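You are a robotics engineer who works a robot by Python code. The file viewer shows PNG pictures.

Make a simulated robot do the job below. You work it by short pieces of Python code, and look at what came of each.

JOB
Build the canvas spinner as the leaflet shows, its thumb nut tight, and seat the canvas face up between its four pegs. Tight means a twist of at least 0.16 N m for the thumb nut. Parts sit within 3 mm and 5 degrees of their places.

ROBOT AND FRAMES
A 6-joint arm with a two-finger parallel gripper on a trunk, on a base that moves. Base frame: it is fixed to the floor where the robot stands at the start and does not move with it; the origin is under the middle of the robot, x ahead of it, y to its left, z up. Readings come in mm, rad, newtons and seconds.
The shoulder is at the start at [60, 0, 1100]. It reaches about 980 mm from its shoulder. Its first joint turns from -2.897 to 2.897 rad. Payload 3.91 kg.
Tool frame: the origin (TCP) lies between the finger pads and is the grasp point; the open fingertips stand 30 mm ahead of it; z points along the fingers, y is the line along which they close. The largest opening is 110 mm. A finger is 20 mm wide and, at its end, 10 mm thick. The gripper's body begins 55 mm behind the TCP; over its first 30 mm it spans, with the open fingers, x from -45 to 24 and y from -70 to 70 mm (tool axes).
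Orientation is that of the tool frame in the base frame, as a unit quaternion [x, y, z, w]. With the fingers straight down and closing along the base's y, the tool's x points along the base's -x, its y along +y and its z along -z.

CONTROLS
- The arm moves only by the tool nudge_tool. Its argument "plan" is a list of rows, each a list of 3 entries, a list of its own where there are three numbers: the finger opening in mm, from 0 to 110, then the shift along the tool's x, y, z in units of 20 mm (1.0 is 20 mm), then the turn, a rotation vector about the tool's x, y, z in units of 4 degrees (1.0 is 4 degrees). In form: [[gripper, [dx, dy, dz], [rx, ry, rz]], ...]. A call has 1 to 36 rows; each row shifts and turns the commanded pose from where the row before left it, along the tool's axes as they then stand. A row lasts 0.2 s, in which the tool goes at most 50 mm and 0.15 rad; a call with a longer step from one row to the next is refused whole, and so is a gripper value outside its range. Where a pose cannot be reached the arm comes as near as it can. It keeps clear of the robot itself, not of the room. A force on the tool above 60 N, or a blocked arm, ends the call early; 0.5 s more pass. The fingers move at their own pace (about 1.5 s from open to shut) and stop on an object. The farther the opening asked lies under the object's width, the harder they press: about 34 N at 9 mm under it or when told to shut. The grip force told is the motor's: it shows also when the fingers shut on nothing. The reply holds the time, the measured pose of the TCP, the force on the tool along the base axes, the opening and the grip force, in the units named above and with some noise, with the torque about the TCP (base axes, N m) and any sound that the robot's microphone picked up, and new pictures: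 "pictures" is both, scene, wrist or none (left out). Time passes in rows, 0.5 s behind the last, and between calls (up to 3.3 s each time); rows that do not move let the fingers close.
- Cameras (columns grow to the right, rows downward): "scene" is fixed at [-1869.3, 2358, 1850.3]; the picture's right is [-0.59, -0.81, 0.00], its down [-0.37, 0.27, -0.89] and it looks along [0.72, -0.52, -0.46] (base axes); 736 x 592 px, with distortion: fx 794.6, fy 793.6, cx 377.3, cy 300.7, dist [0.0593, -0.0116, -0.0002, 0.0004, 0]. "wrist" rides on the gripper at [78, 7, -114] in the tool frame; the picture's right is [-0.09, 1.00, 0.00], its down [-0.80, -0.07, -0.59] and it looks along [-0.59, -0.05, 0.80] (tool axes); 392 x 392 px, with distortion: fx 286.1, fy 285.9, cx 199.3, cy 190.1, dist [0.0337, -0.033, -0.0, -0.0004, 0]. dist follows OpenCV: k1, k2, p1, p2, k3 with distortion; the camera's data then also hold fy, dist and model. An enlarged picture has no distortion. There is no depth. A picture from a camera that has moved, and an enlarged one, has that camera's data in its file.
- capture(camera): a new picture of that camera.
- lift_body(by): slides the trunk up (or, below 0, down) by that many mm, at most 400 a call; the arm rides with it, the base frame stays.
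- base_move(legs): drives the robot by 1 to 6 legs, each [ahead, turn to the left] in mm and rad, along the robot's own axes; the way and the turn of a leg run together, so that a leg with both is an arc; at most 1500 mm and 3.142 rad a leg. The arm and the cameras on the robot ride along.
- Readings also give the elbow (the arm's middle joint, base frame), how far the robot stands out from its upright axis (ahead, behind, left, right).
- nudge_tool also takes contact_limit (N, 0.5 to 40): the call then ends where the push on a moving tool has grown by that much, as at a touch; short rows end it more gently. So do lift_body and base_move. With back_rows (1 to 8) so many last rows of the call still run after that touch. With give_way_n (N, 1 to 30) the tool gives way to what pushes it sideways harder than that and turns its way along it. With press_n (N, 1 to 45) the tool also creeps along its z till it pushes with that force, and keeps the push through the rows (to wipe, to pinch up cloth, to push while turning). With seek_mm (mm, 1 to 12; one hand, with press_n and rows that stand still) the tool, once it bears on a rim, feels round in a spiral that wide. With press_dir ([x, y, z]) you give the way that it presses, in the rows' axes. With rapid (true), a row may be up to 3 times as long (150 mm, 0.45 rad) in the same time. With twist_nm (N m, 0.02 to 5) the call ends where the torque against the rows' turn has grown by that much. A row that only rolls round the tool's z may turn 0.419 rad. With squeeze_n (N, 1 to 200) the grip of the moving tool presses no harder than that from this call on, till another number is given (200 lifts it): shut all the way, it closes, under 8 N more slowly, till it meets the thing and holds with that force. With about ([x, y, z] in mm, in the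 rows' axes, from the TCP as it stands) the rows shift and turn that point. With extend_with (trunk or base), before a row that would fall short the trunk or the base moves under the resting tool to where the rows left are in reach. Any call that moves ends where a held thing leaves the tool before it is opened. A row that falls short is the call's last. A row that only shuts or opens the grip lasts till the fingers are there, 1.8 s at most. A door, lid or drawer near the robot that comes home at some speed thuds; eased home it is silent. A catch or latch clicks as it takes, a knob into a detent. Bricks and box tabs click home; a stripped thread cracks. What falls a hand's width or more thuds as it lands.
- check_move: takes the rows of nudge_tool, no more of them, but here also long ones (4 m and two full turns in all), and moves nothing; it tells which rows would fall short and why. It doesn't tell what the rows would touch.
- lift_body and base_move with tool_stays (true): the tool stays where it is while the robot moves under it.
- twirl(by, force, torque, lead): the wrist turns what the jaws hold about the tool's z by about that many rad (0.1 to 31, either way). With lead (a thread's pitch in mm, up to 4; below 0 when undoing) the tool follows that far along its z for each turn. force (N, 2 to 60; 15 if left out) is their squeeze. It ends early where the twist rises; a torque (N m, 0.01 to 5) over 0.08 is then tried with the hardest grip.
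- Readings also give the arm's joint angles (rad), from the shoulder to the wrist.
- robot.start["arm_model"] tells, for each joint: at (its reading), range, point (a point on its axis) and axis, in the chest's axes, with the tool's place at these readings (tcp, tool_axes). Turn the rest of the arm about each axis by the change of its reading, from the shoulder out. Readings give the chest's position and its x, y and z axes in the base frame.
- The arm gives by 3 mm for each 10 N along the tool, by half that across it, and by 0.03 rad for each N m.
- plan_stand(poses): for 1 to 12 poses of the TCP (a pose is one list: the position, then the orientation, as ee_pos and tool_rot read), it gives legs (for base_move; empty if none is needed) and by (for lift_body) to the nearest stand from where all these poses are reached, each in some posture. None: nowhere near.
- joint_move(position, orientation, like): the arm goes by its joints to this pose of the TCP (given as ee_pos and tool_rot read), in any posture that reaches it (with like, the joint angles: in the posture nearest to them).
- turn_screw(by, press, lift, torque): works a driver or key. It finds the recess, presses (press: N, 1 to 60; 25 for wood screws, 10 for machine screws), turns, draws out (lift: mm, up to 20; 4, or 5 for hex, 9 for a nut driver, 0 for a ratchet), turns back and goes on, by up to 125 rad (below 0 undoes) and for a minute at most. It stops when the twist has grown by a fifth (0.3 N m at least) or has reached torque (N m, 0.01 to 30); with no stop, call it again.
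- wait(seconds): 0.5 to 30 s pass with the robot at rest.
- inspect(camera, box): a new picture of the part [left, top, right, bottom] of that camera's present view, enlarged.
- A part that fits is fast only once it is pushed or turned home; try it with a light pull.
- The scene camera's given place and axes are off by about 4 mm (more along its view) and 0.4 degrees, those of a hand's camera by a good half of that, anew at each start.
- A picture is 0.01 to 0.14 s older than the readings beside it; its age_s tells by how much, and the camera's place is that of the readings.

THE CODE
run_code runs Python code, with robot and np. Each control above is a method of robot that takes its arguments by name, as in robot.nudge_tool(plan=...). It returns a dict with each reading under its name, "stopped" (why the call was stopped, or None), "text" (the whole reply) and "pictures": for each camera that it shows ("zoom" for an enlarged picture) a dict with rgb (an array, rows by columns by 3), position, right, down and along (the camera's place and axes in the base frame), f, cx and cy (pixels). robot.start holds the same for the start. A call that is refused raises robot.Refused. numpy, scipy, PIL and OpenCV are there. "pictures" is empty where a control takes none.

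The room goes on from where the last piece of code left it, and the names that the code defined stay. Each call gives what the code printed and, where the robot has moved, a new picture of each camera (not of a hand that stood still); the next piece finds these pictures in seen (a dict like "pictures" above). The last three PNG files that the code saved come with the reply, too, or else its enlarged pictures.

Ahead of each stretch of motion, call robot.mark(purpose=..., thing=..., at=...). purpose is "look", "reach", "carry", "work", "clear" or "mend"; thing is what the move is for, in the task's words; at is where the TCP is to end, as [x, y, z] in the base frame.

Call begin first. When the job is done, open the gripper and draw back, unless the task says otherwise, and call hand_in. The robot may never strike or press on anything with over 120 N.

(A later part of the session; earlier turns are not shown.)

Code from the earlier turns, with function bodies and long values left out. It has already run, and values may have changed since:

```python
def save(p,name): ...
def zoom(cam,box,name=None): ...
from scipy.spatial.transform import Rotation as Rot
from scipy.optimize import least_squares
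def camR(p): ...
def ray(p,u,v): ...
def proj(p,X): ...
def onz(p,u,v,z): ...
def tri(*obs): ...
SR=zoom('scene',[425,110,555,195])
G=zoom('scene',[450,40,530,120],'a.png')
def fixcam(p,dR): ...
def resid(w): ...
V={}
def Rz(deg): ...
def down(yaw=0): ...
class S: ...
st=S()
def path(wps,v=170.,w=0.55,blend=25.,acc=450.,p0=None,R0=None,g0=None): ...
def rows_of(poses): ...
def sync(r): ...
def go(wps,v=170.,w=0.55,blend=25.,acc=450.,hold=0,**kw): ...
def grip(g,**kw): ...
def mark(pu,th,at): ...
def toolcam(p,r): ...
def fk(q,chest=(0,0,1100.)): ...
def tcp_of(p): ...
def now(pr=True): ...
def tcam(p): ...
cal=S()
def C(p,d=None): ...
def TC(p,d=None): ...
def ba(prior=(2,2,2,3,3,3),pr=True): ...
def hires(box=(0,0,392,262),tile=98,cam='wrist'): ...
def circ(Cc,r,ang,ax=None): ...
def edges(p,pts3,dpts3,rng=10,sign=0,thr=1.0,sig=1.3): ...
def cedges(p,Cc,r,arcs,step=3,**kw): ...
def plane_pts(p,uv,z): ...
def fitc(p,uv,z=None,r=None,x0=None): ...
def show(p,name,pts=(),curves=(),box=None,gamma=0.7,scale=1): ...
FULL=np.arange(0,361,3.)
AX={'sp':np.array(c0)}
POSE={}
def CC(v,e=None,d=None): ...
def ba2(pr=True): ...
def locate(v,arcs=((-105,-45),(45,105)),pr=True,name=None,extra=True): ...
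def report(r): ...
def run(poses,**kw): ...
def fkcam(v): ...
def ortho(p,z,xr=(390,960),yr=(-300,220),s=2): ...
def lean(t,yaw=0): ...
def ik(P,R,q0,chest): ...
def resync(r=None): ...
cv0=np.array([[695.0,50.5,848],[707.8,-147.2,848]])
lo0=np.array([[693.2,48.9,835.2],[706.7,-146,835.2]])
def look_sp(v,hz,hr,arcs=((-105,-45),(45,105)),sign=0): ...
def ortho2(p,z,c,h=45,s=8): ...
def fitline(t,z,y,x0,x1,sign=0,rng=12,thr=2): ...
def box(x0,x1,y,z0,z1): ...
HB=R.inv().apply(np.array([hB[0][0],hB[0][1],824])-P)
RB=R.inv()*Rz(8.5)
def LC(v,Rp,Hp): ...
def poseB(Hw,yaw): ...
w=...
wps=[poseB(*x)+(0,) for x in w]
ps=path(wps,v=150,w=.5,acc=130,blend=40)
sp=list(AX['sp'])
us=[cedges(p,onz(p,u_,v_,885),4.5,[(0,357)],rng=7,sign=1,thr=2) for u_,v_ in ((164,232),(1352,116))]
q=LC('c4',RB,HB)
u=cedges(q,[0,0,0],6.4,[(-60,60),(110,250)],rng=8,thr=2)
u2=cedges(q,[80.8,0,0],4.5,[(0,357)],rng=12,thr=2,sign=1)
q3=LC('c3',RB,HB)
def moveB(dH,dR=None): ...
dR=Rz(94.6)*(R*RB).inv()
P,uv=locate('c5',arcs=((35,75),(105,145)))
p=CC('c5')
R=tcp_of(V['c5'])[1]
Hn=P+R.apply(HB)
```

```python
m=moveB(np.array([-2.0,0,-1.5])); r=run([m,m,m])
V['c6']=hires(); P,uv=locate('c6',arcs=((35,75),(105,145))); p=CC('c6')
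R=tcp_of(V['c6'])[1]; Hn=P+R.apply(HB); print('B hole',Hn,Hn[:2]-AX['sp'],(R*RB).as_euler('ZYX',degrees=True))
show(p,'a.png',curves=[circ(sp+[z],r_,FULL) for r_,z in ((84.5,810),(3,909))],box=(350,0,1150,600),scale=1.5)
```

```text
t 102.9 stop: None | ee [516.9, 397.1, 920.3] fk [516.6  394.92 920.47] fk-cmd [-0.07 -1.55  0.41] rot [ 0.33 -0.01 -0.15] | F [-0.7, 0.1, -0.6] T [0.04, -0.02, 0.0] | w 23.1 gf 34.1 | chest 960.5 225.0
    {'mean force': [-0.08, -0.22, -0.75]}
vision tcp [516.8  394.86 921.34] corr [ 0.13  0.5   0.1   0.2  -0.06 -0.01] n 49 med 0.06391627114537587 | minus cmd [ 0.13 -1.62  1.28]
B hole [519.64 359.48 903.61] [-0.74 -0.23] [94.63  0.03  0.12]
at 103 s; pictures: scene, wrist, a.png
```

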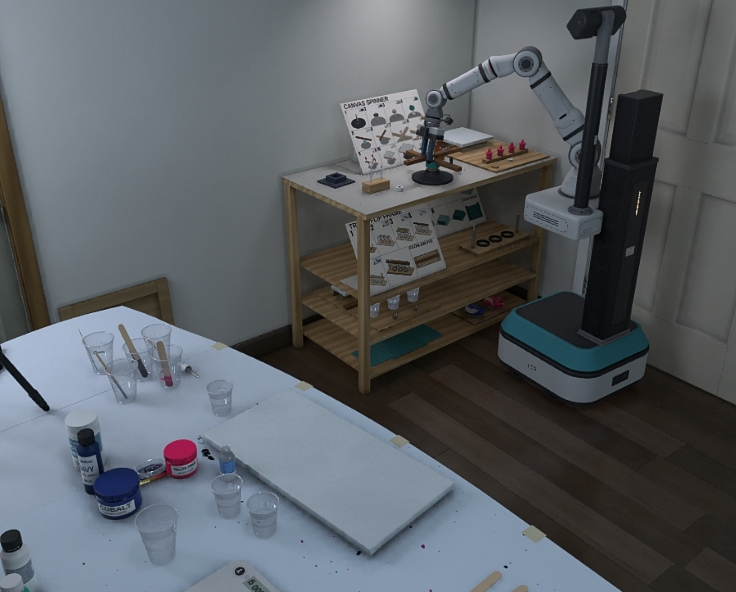

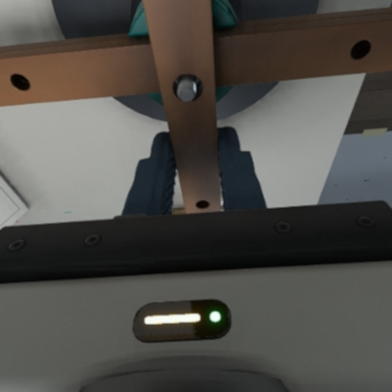

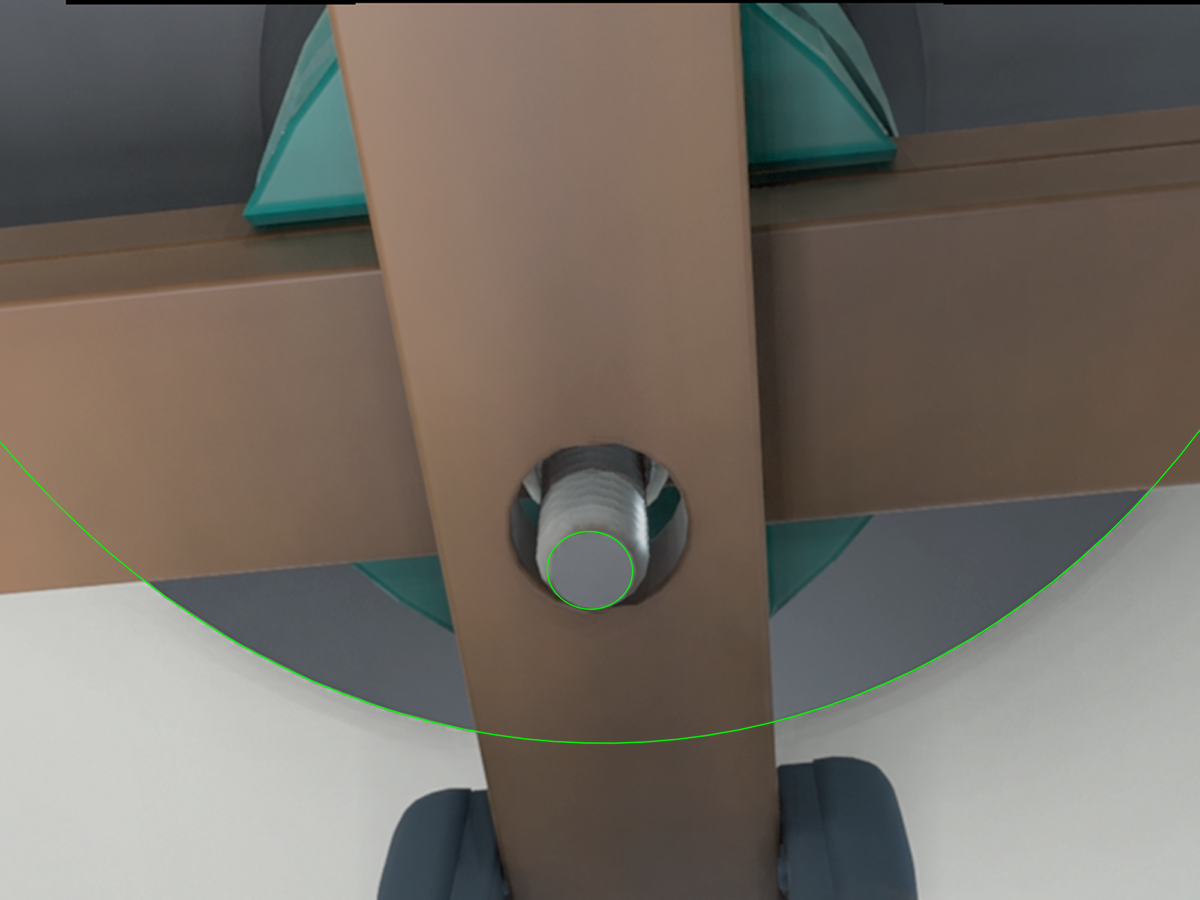

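```python
mark('carry','upper arm',st.p+[0.5,0,-19])
r=go([moveB(np.array([0.5,0.1,-0.5])),moveB(np.array([0.5,0.1,-19]))],v=14,acc=30,blend=0,contact_limit=6)
V['c7']=hires(); P,uv=locate('c7',arcs=((35,75),(105,145))); p=CC('c7')
R=tcp_of(V['c7'])[1]; Hn=P+R.apply(HB); print('B hole',Hn,Hn[:2]-AX['sp'],(R*RB).as_euler('ZYX',degrees=True))
show(p,'a.png',box=(350,0,1150,600),scale=1.5); zoom('scene',[400,130,470,188],'c.png')
```

```text
t 105.0 stop: stopped in row 8: the force on the tool changed by as much as was asked; the commanded pose now lies on the row's line, as far along as the tool got | ee [517.4, 396.4, 908.0] fk [517.42 395.57 907.88] fk-cmd [ 0.25 -1.    0.  ] rot [ 0.28  0.05 -0.12] | F [-2.0, 0.3, -1.0] T [0.05, -0.01, -0.01] | w 23.1 gf 34.1 | chest 960.5 225.0
    {'stopped in row 8': "the force on the tool changed by as much as was asked; the commanded pose now lies on the row's line, as far along as the tool got"}
vision tcp [517.91 395.64 908.28] corr [ 0.72 -0.73 -0.57 -0.29 -0.21 -0.05] n 42 med 0.06237850473318929 | minus cmd [ 0.74 -0.93  0.41]
B hole [520.69 360.26 890.54] [0.32 0.55] [94.59  0.02  0.21]
at 105 s; pictures: scene, wrist, a.png, c.png
```

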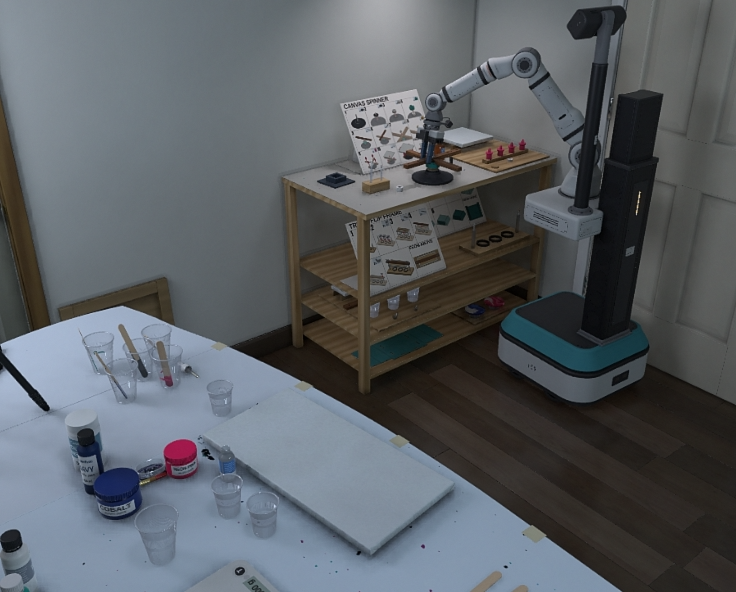

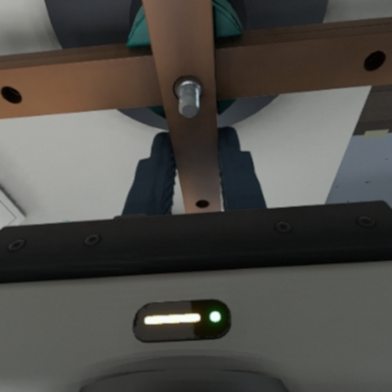

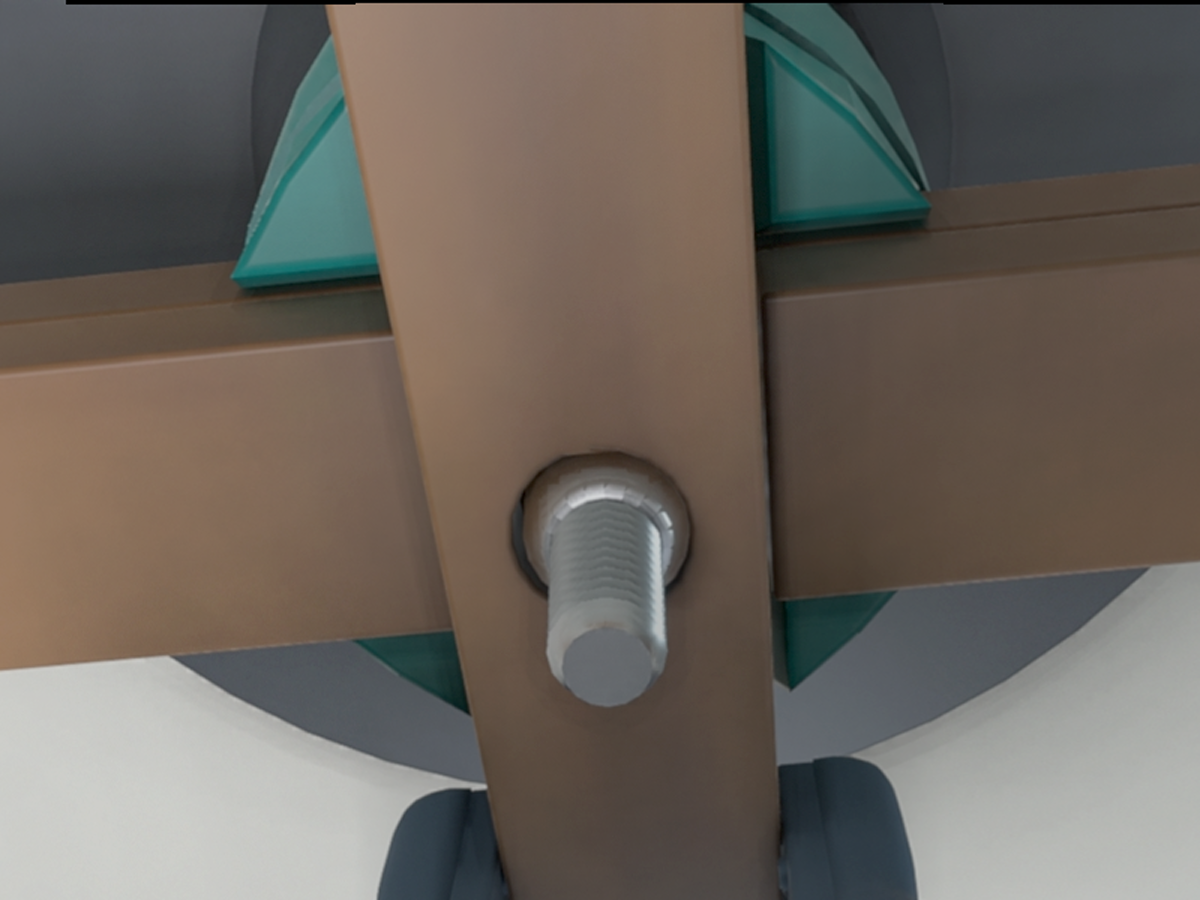

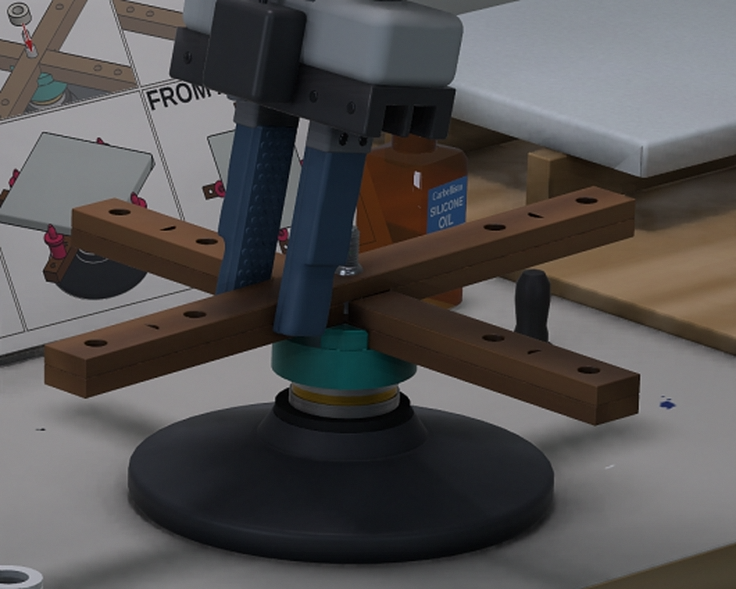

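```python
r=go([moveB(np.array([-0.3,-0.3,-6.3]))],v=12,acc=30,contact_limit=9)
V['c8']=hires(); P,uv=locate('c8',arcs=((35,75),(105,145))); p=CC('c8')
R=tcp_of(V['c8'])[1]; Hn=P+R.apply(HB); print('B hole',Hn,Hn[:2]-AX['sp'])
show(p,'a.png',box=(350,0,1150,600),scale=1.5); zoom('scene',[400,130,470,188],'c.png')
```

```text
t 106.4 stop: None | ee [517.4, 395.8, 902.9] fk [517.44 395.   902.68] fk-cmd [ 0.57 -1.28  1.1 ] rot [ 0.33  0.05 -0.12] | F [0.3, 0.9, -0.5] T [0.02, 0.02, -0.02] | w 23.1 gf 33.8 | chest 960.5 225.0
vision tcp [517.99 394.91 903.47] corr [ 0.73  0.03 -0.21 -0.01 -0.21 -0.05] n 36 med 0.05266505242183683 | minus cmd [ 1.12 -1.36  1.89]
B hole [520.8  359.54 885.72] [ 0.43 -0.17]
at 106 s; pictures: scene, wrist, a.png, c.png
```

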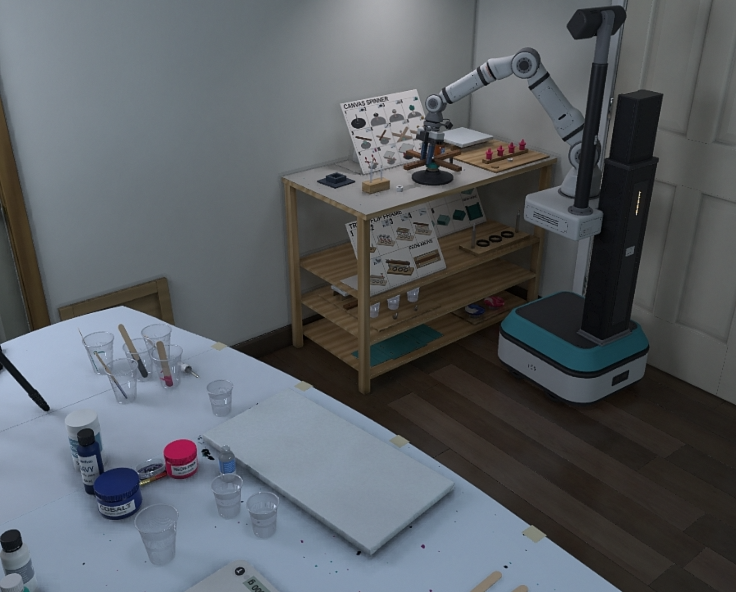

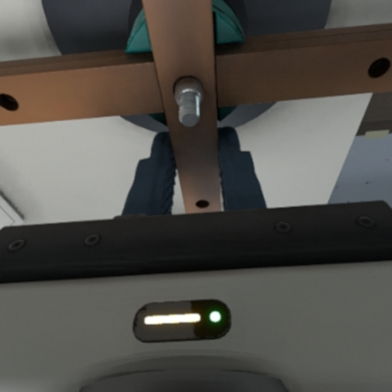

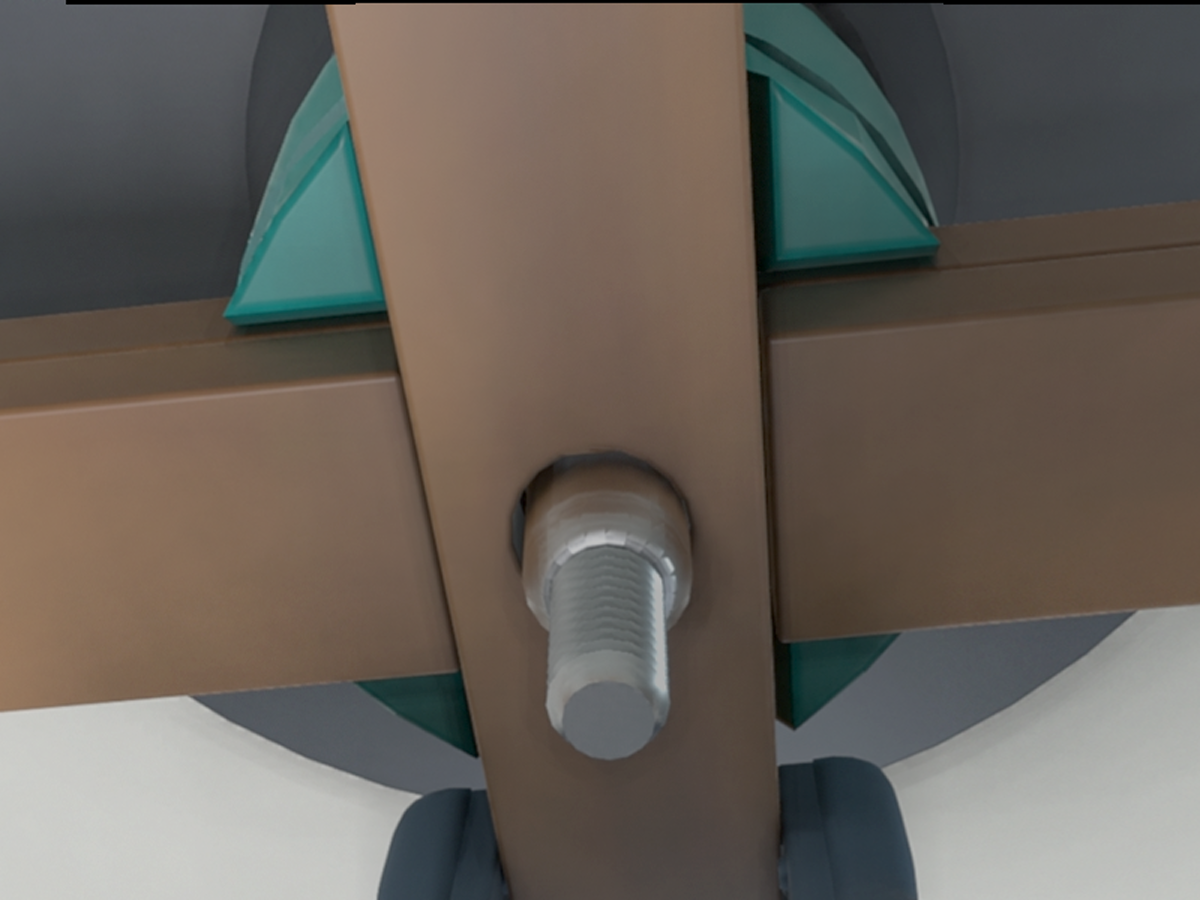

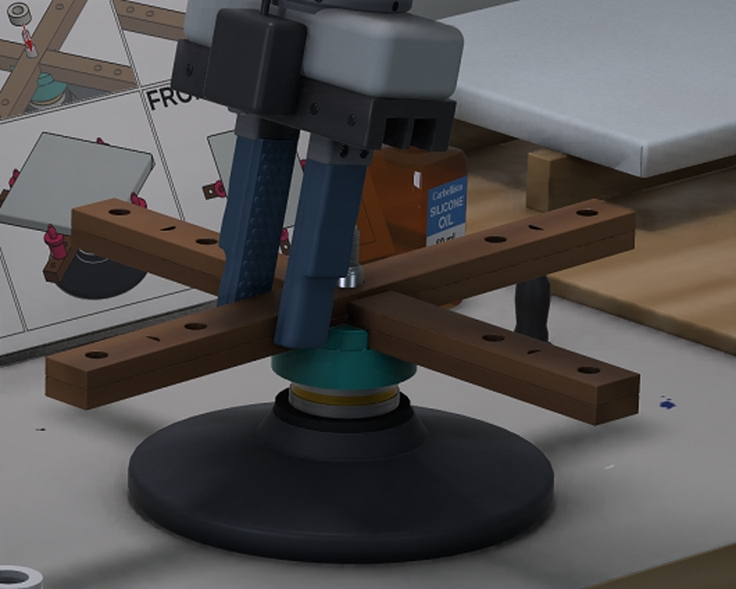

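```python
for v,(u_,v_) in (('s1',(437,371)),('w1',(181,676))):
    p=CC(v); c_=onz(p,u_,v_,817); print(v,fitc(p,cedges(p,c_,6.3,[(0,357)],rng=8,sign=1,thr=2),z=817),fitc(p,cedges(p,c_,12,[(0,357)],rng=8,sign=-1,thr=2),z=817))
mark('clear','upper arm',st.p+[0,0,60])
grip(38)
gs=np.array([489.3,-42.2,839.5])
mark('reach','spacer',gs)
ps=path([(st.p+[0,-5,60],None,38),([515,300,975],lean(8,75),38),(gs+[0,25,115],down(6),40),(gs+[0,0,65],down(4),40),(gs+[0,0,2],down(4),40)],w=.6,blend=35,acc=220)
print(robot.check_move(plan=rows_of(ps))['text']); r=run(ps+[ps[-1]]*2)
V['d1']=hires(); fkcam('d1'); p=CC('d1')
u=cedges(p,[489.3,-42.2,817],6.3,[(0,357)],rng=18,sign=1,thr=2); print(fitc(p,u,z=817))
show(p,'a.png',pts=[u],box=(400,300,1200,860)); zoom('scene',[400,130,470,188],'c.png')
```

```text
s1 (array([489.26, -42.05,   6.33]), 0.023, 120) (array([489.27, -42.04,  11.94]), 0.025, 120)
w1 (array([489.1 , -41.91,   6.33]), 0.015, 120) (array([489.1 , -41.92,  11.91]), 0.02, 120)
t 107.2 stop: None | ee [517.6, 395.8, 902.5] fk [517.44 395.   902.68] fk-cmd [ 0.57 -1.28  1.1 ] rot [ 0.32  0.07 -0.23] | F [0.0, 0.0, 0.3] T [-0.02, -0.03, 0.01] | w 38.3 gf 0.0 | chest 960.5 225.0
    {'mean force': [-0.28, 0.05, 0.04]}
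every row is in reach
t 112.3 stop: None | ee [487.3, -41.9, 841.9] fk [488.02 -43.01 841.07] fk-cmd [-1.28 -0.81 -0.43] rot [ 0.08 -0.22 -0.01] | F [-0.2, 0.7, 0.4] T [-0.01, 0.01, 0.0] | w 39.4 gf 0.1 | chest 960.5 225.0
    {'mean force': [0.52, 0.15, -0.36]}
(array([488.98, -42.42,   6.3 ]), 0.041, 120)
at 112 s; pictures: scene, wrist, a.png, c.png
```

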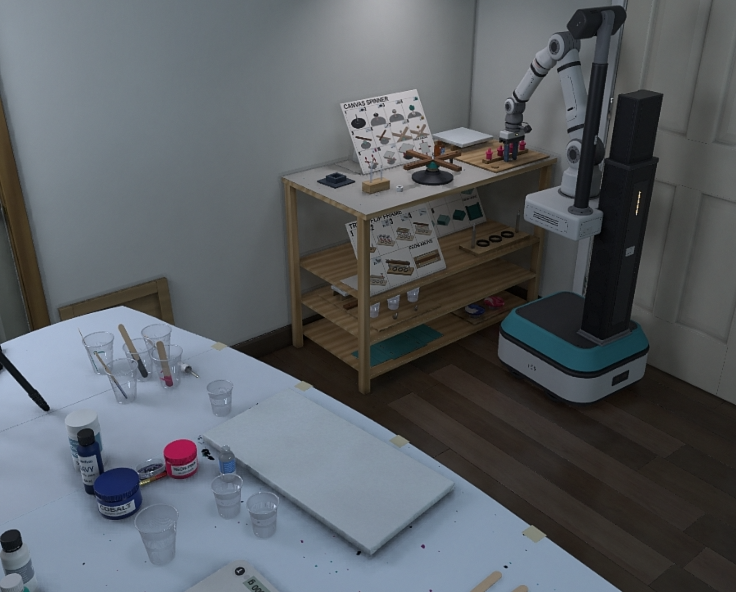

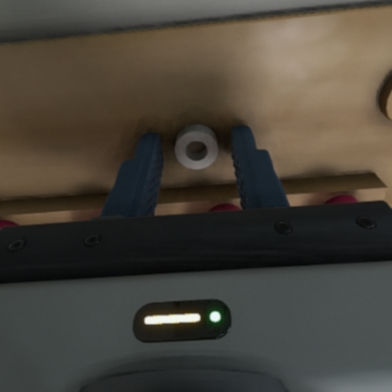

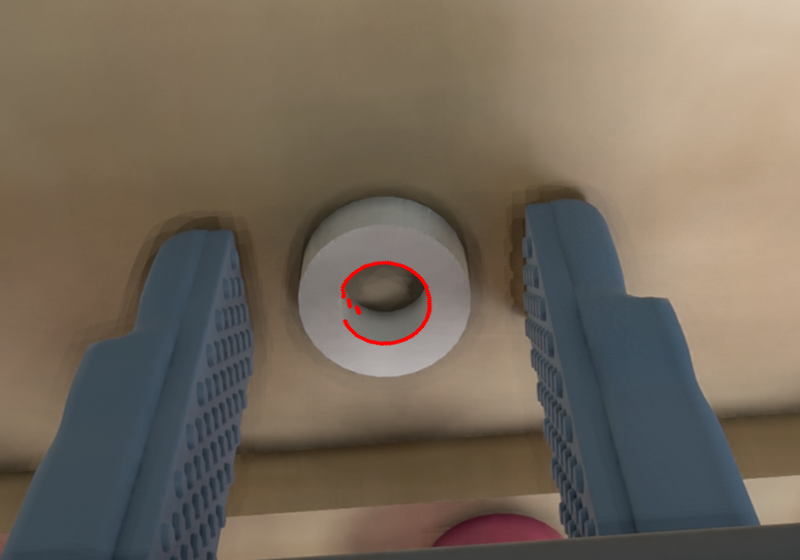

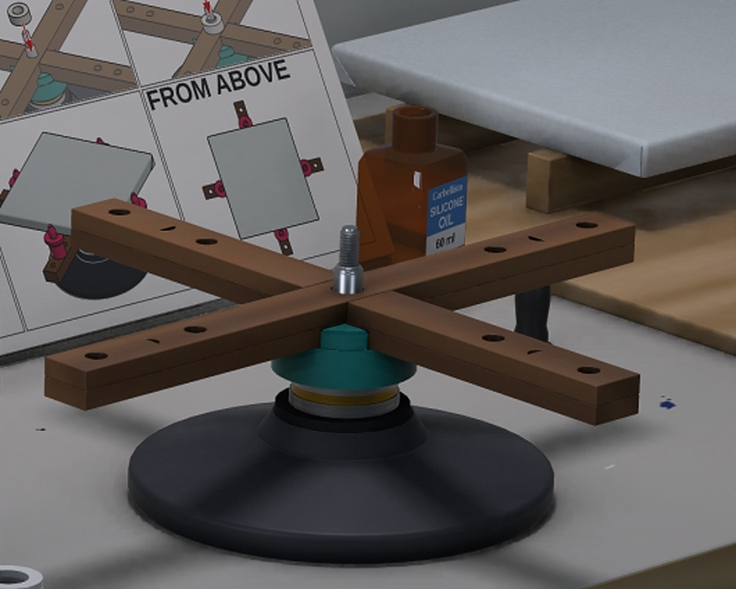

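```python
g2=st.p+[1.0,0.2,-1.8]
run([(g2,st.R,32),(g2,st.R,0)])
V['d2']=hires((100,60,300,250)); fkcam('d2'); t=TC(V['d2']); zt=tcp_of(V['d2'])[0][2]+POSE['d2'][2]-817; print(zt)
u=cedges(t,[0,0,zt],11.9,[(130,230)],rng=12,sign=-1,thr=2); u2=cedges(t,[0,0,zt],6.3,[(-70,70)],rng=10,sign=1,thr=2); hs=fitc(t,u,z=zt); print(hs,fitc(t,u2,z=zt))
if 22<st.last['width']<25:
    tg=np.array([sp[0]+hs[0][0]+.5,sp[1]+.3,944.5])
    mark('carry','spacer',[tg[0],tg[1],917])
    r=go([(g2+[-2,0,50],None,0),(g2+[0,25,115],None,0),([516,300,975],None,0),(tg+[0,0,25],None,0),(tg,None,0)],v=160,acc=170,blend=35,hold=3)
    e=look_sp('d3',zt,6.32,arcs=((-70,-45),(40,75)),sign=1)
```

```text
t 113.0 stop: None | ee [488.0, -42.9, 840.9] fk [489.11 -42.26 838.81] fk-cmd [-1.19 -0.26 -0.89] rot [ 0.09 -0.1  -0.01] | F [-0.8, -0.3, 0.6] T [0.0, 0.0, 0.02] | w 22.2 gf 34.1 | chest 960.6 225.0
22.436583743662254
(array([ 1.17, -0.03, 11.83]), 0.023, 34) (array([1.56, 0.09, 6.01]), 0.056, 47)
t 118.1 stop: None | ee [521.6, 358.7, 946.3] fk [521.89 359.23 945.87] fk-cmd [-0.16 -0.78  1.37] rot [ 0.09 -0.12 -0.04] | F [0.1, -0.7, -0.2] T [0.01, 0.01, 0.03] | w 22.2 gf 34.1 | chest 960.5 225.0
    {'mean force': [-0.09, 0.35, -0.29]}
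vision tcp [522.44 359.29 946.88] corr [-0.92  0.64 -0.42  0.25  0.37  0.06] n 18 med 0.06971744007127967 | minus cmd [ 0.39 -0.72  2.38]
hole in tool (array([ 1.17, -0.16,  6.28]), 0.056, 37) [ 0.7  -0.21 23.3 ]
hole - spindle [ 0.96 -0.62] hole top z 924.4378798493207
at 118 s; pictures: scene, wrist, a.png
```

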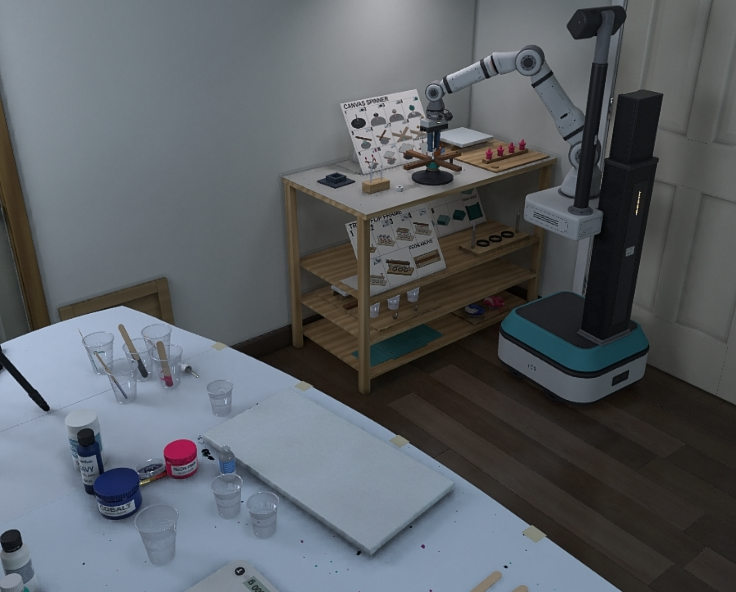

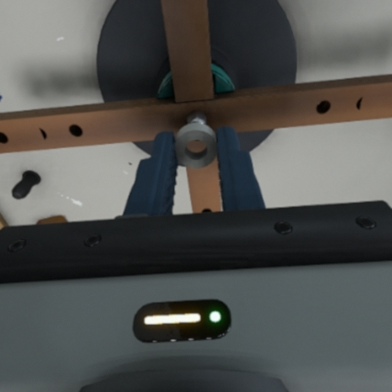

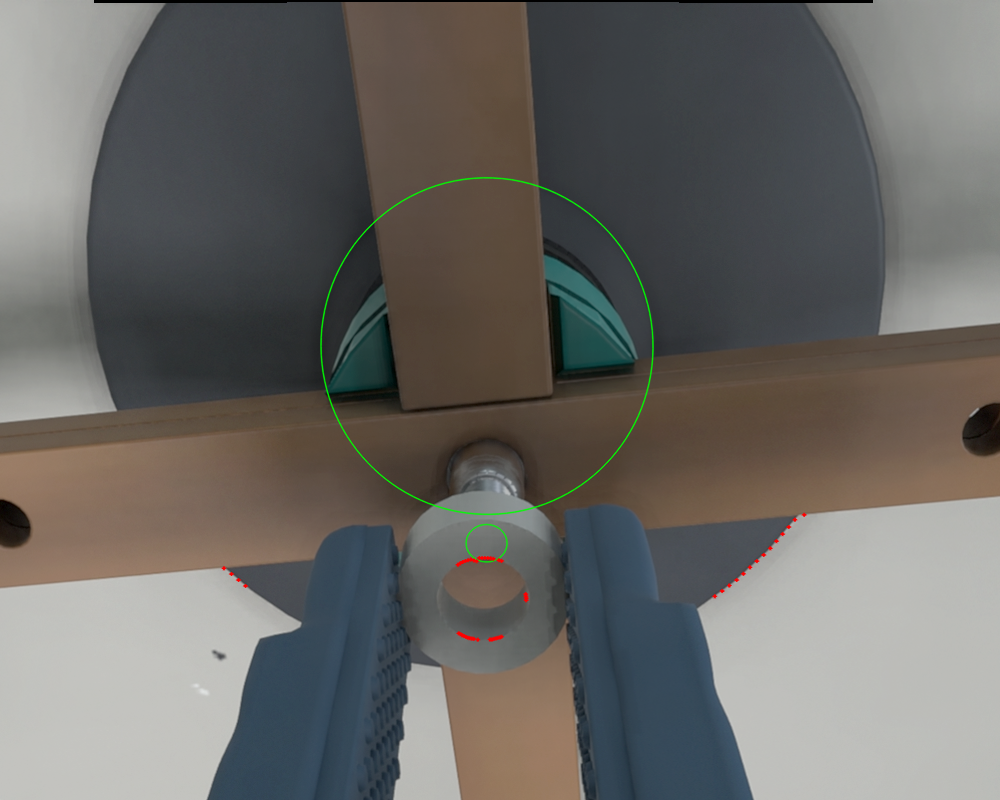

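```python
P,uv=locate('d3',arcs=((-135,-92),(100,135),(40,58),(-46,-38)))
R=tcp_of(V['d3'])[1]; H=P+R.apply([1.17,-0.05,zt]); e=H[:2]-AX['sp']; print(e)
tg=st.p+[-.7*e[0],-.7*e[1],0]; tg[2]=915.2
r=go([([tg[0],tg[1],941],None,0),(tg,None,0)],v=20,acc=60,blend=2,contact_limit=7)
V['d4']=hires(); P,uv=locate('d4',arcs=((-135,-100),(105,135))); show(V['d4'],'a.png',box=(400,200,1200,850)); zoom('scene',[410,135,455,171],'c.png')
```

```text
vision tcp [522.43 359.3  946.91] corr [-0.93  0.64 -0.38  0.26  0.39  0.06] n 69 med 0.05051049932605167 | minus cmd [ 0.38 -0.72  2.41]
[ 0.94 -0.5 ]
t 120.5 stop: None | ee [521.2, 360.1, 915.7] fk [521.17 360.16 915.9 ] fk-cmd [-0.22 -0.21  0.7 ] rot [ 0.16 -0.21  0.02] | F [-0.1, 0.2, -0.8] T [-0.02, 0.02, -0.01] | w 22.2 gf 34.0 | chest 960.5 225.0
vision tcp [521.32 360.29 916.75] corr [ 0.28  1.08 -0.13  0.24 -0.08  0.08] n 45 med 0.04548626354895191 | minus cmd [-0.07 -0.07  1.55]
at 120 s; pictures: scene, wrist, a.png, c.png
```

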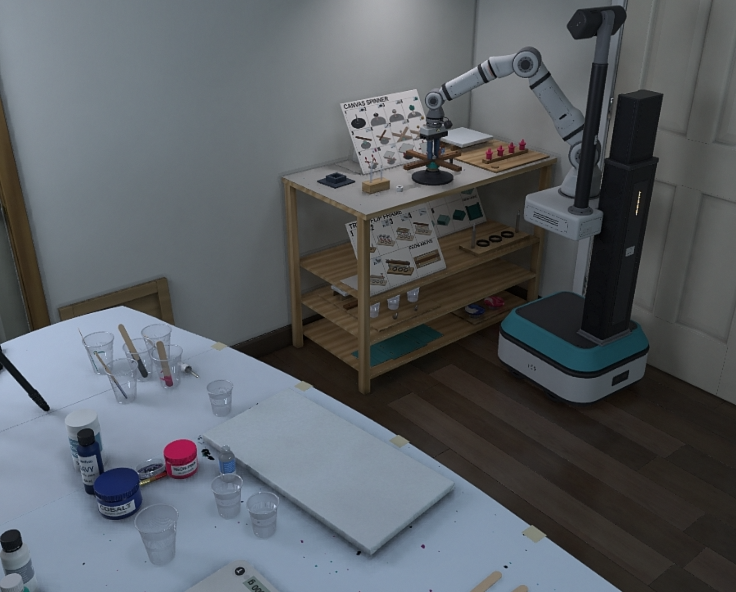

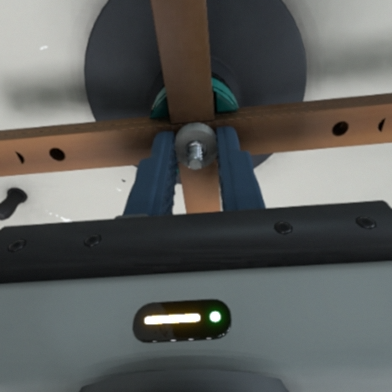

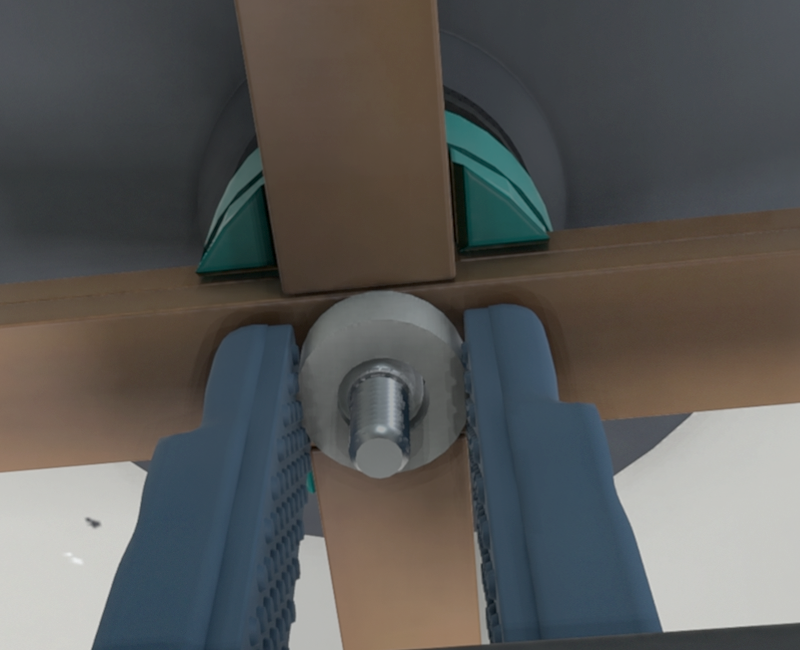

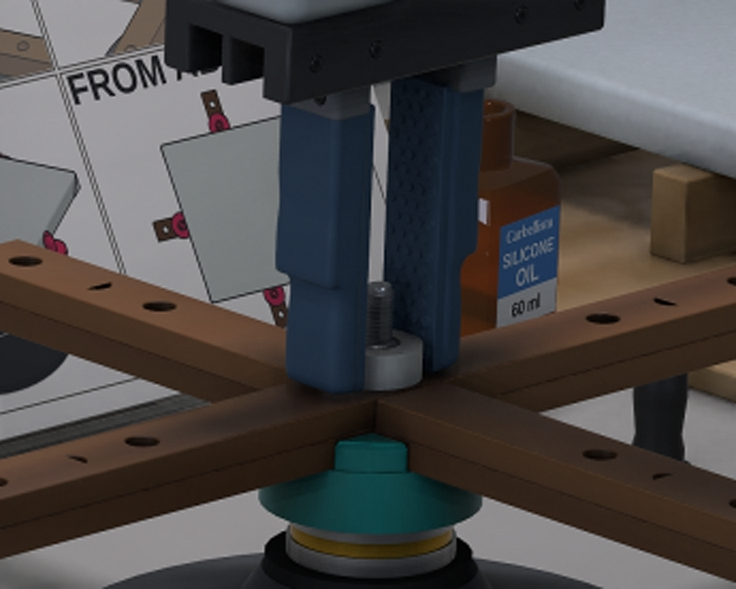

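```python
def side(pitch,yaw,cam=-1):
    """fingers forward, pitched down, closing up and down; cam=+1 puts the camera on the left"""
    z=Rz(yaw).apply([np.cos(np.radians(pitch)),0,-np.sin(np.radians(pitch))]); x=Rz(yaw).apply([0,cam,0])
    return Rot.from_matrix(np.array([x,np.cross(z,x),z]).T)
def hand_pts(P,R,w):
    pts=[[x,s*y,z] for x in(-10,10) for s in(-1,1) for y,z in((w/2,30),(w/2+10,30),(w/2+15,0),(w/2+15,-55))]
    pts+=[[x,y,z] for x in(-24,24) for y in(-55,0,55) for z in(-55,-80,-106)]+[[-45,y,z] for y in(-22,22) for z in(-55,-105)]
    pts+=[[78+a,7+b,-120+c] for a in(-20,20) for b in(-16,16) for c in(-20,20)]
    pts+=[[r_*np.cos(a),r_*np.sin(a),z] for z,r_ in((-115,38),(-135,38),(-160,38),(-185,45),(-205,48),(-230,40)) for a in np.arange(0,6.28,.5)]
    return P+R.apply(pts)
qn=st.last['joint angles']; qup=ik(np.array([521,360,975]),down(4),qn,st.chest)[0]; print(qup)
for cam in (1,-1):
    Rc=side(15,3.9,cam); Pp=np.array([655,-52,975.])
    q1,err=ik(Pp,Rc,[.1,0,0,1.9,0,-.6,1.57*cam],st.chest); print(cam,q1,err, ik(np.array([719,-47,879.]),Rc,q1,st.chest))
    for s in np.linspace(0,1,6):
        P,R=fk(qup+(q1-qup)*s,(0,0,st.chest)); h=hand_pts(P,R,104); print('  ',P,'lowest',h[h[:,2].argmin()],'max x',h[:,0].max().round())
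```

```text
[-0.66  0.51  0.    1.46 -0.    1.17  0.59]
1 [ 0.16  0.36  0.    2.23 -0.32 -0.77  1.75] 0.0 (array([ 0.13,  0.66,  0.  ,  2.05, -0.25, -0.89,  1.68]), 0.0)
   [521. 360. 975.] lowest [534.6  308.82 945.  ] max x 568.0
   [602.48 284.15 947.07] lowest [584.49 230.57 906.44] max x 636.0
   [659.53 196.3  934.95] lowest [637.74 156.78 881.96] max x 711.0
   [687.49 105.71 937.  ] lowest [670.87  82.84 873.4 ] max x 746.0
   [685.39  20.83 951.06] lowest [681.15  15.2  881.82] max x 741.0
   [655. -52. 975.] lowest [668.58 -61.1  907.35] max x 701.0
-1 [ 0.16  0.36  0.    2.23 -0.32 -0.77 -1.4 ] 0.0 (array([ 0.13,  0.66,  0.  ,  2.05, -0.25, -0.89, -1.46]), 0.0)
   [521. 360. 975.] lowest [534.6  308.82 945.  ] max x 568.0
   [602.48 284.15 947.07] lowest [580.23 341.9  915.23] max x 640.0
   [659.53 196.3  934.95] lowest [633.95 244.7  891.97] max x 715.0
   [687.49 105.71 937.  ] lowest [667.35 139.12 879.36] max x 750.0
   [685.39  20.83 951.06] lowest [679.68  34.4  883.04] max x 743.0
   [655. -52. 975.] lowest [667.22 -41.14 907.35] max x 701.0
at 120 s; pictures: none, as the robot has not moved
```

```python
Rc=side(15,3.9,1); Pup=np.array([522,335,1025.]); Pp=np.array([650,-52,1015.])
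qup=ik(Pup,down(0),qn,st.chest)[0]; q1,err=ik(Pp,Rc,[.1,0,0,1.9,0,-.6,1.57],st.chest); print(q1,err)
for s in np.linspace(0,1,6):
    P,R=fk(qup+(q1-qup)*s,(0,0,st.chest)); h=hand_pts(P,R,104); print('  ',P,'lowest',h[h[:,2].argmin()],'max x',h[:,0].max().round())
mark('clear','spacer',Pup)
grip(38)
go([(st.p+[0,0,50],None,60),(Pup,down(0),104)],blend=30,acc=350)
mark('reach','canvas',[719,-47,879])
r=robot.joint_move(position=Pp.tolist(),orientation=Rc.as_quat().tolist(),like=q1.tolist()); st.p,st.R,st.last=Pp,Rc,r; report(r); print(r['joint angles'])
```

```text
[ 0.17  0.26  0.    2.22 -0.37 -0.67  1.8 ] 0.0
   [ 522.  335. 1025.] lowest [532. 283. 995.] max x 570.0
   [601.   261.06 996.6 ] lowest [579.55 208.87 955.86] max x 638.0
   [656.08 176.31 983.59] lowest [632.26 138.27 930.4 ] max x 710.0
   [682.65  90.58 983.95] lowest [665.4   68.61 920.2 ] max x 743.0
   [679.97  12.46 995.19] lowest [675.89   7.02 925.92] max x 736.0
   [ 650.  -52. 1015.] lowest [663.58 -61.1  947.35] max x 696.0
t 121.2 stop: None | ee [521.4, 360.1, 916.1] fk [521.13 360.13 916.24] fk-cmd [-0.25 -0.24  1.04] rot [ 0.13 -0.16  0.02] | F [-0.4, -0.6, 0.0] T [0.02, -0.02, -0.03] | w 38.4 gf 0.0 | chest 960.5 225.0
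    {'mean force': [0.11, -0.12, -0.18]}
t 122.9 stop: None | ee [521.9, 334.1, 1026.7] fk [ 520.82  334.11 1026.35] fk-cmd [-1.18 -0.89  1.35] rot [-0.17  0.05 -0.19] | F [-0.3, -0.7, 0.5] T [0.02, -0.01, 0.02] | w 104.2 gf 0.0 | chest 960.5 225.0
t 125.9 stop: None | ee [649.6, -52.2, 1015.0] fk [ 649.54  -52.48 1014.06] fk-cmd [-0.46 -0.48 -0.94] rot [0.05 0.05 0.14] | F [-0.3, -0.2, -0.9] T [-0.01, 0.0, 0.01] | w 104.2 gf 0.1 | chest 960.5 225.0
[0.168, 0.264, 0.0, 2.217, -0.374, -0.675, 1.806]
at 126 s; pictures: scene, wrist
```

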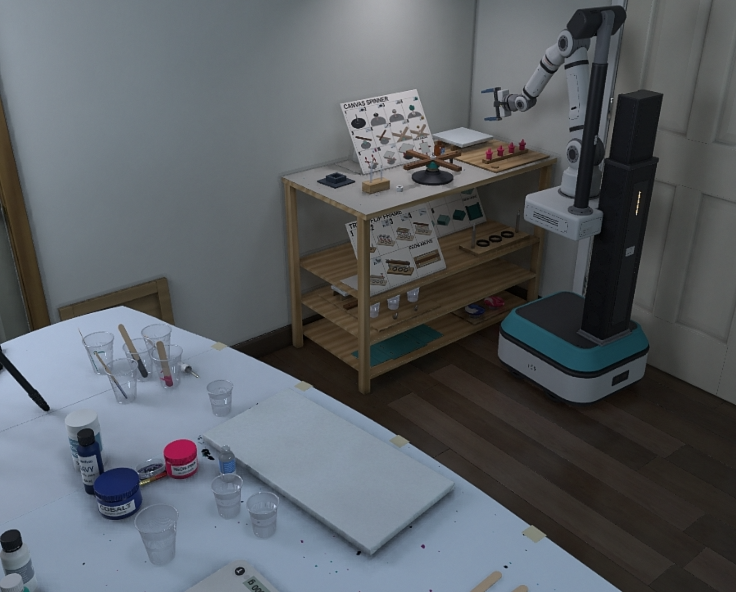

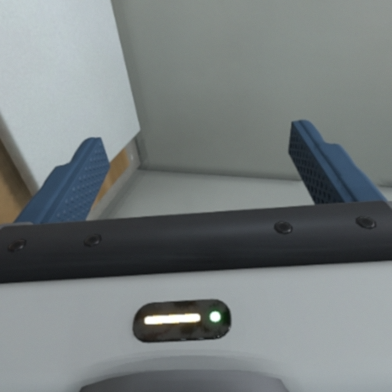

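```python
obs=[(SR,[520.4,359.7,909],(46,293)),(SR,[464.3,75.6,819.6],(390,362)),(SR,[489.2,-42,817],(481,330)),(SR,[531.6,177.1,800],(224,390)),(SR,[567.7,95.3,824],(276,326)),(SR,[619.4,98.8,824],(227,311)),
     (SR,[704.8,-30.4,823],(278,258)),(SR,[602.4,-54.9,826],(390,282)),(SR,[694.6,50.5,849],(212,247)),(SR,[707.5,-147.2,849],(388,202)),(G,[341.4,320.3,1101.3],(247,530)),(G,[341.4,200.3,1101.3],(421,497))]
def SC(p,x=None):
    x=cal.s if x is None else x
    q=fixcam(p,Rot.from_rotvec(x[3:]/1000).as_matrix()); q['position']=np.array(p['position'])+x[:3]; return q
s=least_squares(lambda x:np.r_[np.concatenate([(proj(SC(p,x),X)[0]-uv)/1.5 for p,X,uv in obs]),x[:3]/5],np.zeros(6),loss='soft_l1'); cal.s=s.x; print(s.x,s.fun*1.5)
SRc=SC(SR); ps1=CC('s1')
print('peg tips',tri((ps1,713,533),(SRc,365,272)),tri((CC('h1'),1433,182),(SRc,429,253)),tri((ps1,272,595),(SRc,491,236)),tri((ps1,65,628),(SRc,553,220)))
Zh=SC(zoom('scene',[475,70,565,140])); P,R=fk(st.last['joint angles'],(0,0,st.chest))
show(Zh,'a.png',pts=[proj(Zh,hand_pts(P,R,104))],scale=1.6); Zs2=SC(zoom('scene',[410,135,455,171],'c.png'))
```

```text
[-1.99 -0.59  2.32 -2.46 -0.04  4.34] [ 1.36  0.11 -0.83  1.37 -0.4   0.59 -0.12  0.53 -0.19  1.77 -0.18  0.82  0.57  0.34  0.99 -1.62 -0.72 -0.88 -0.6  -0.51  0.4  -0.63 -0.07 -1.17
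 -0.6  -0.18  0.7 ]
peg tips (array([528.96,  44.44, 867.79]), [0.17, 0.17]) (array([533.38, -25.7 , 869.16]), [0.31, 0.31]) (array([536.9 , -93.68, 870.19]), [0.18, 0.18]) (array([ 542.35, -164.01,  869.61]), [0.76, 0.76])
at 126 s; pictures: a.png, c.png
```

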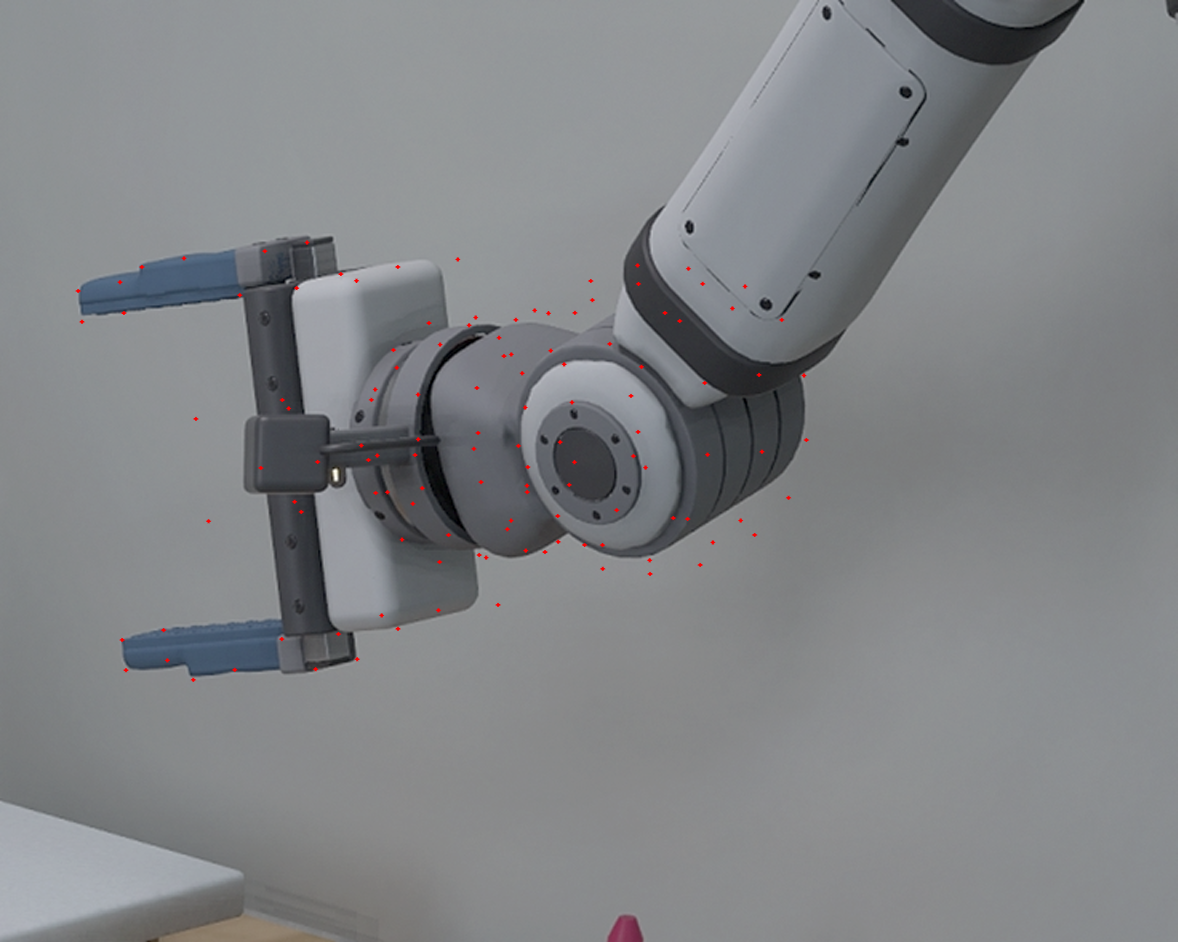

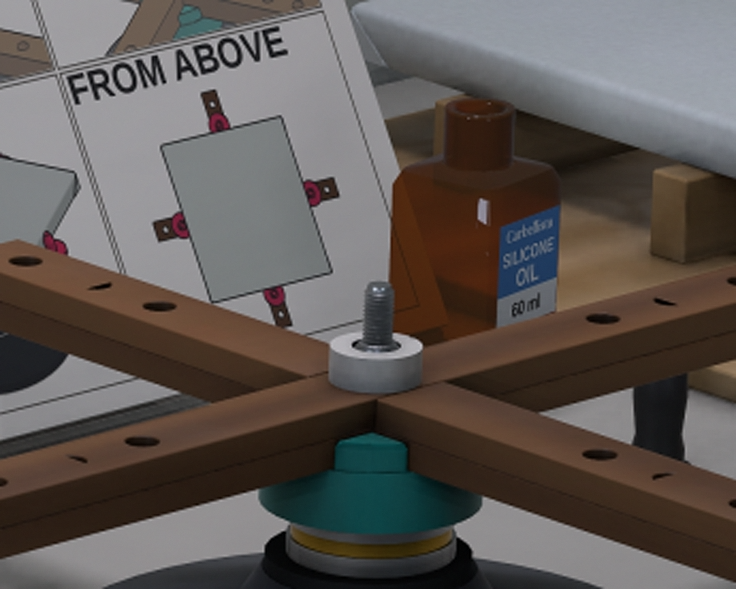

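```python
uC=Rz(3.9).apply([1,0,0]); vC=Rz(3.9).apply([0,1,0]); E0=np.array([700,-48.3,0.]); dC=Rc.apply([0,0,1])
gC=E0+19.5*uC+[0,0,879.3]; pre=gC-46*dC; print(gC,pre)
pegs0=np.array([[528.8,44.6],[533.3,-25.3],[537.6,-95],[542.2,-164.7]])
h=hand_pts(pre,Rc,104); print(min((np.linalg.norm(x[:2]-pg),x[2]) for x in h for pg in pegs0 if x[2]<876))
mark('reach','canvas',gC)
r=go([(pre+[0,0,45],Rc,104),(pre,Rc,104)],v=110,acc=200,hold=1)
V['e1']=hires(); fkcam('e1'); p=CC('e1'); show(p,'a.png',curves=[lo0,cv0]); Zh=SC(zoom('scene',[455,115,535,175],'c.png'))
```

```text
[719.45 -46.97 879.3 ] [675.13 -50.   891.21]
(np.float64(25.371900436763084), np.float64(865.5145744096844))
t 128.0 stop: None | ee [675.5, -51.2, 891.8] fk [675.36 -49.98 891.7 ] fk-cmd [0.24 0.01 0.49] rot [-0.   -0.09  0.16] | F [-0.6, 0.4, 0.5] T [0.01, 0.01, 0.01] | w 104.2 gf 0.0 | chest 960.5 225.0
at 128 s; pictures: scene, wrist, a.png, c.png
```

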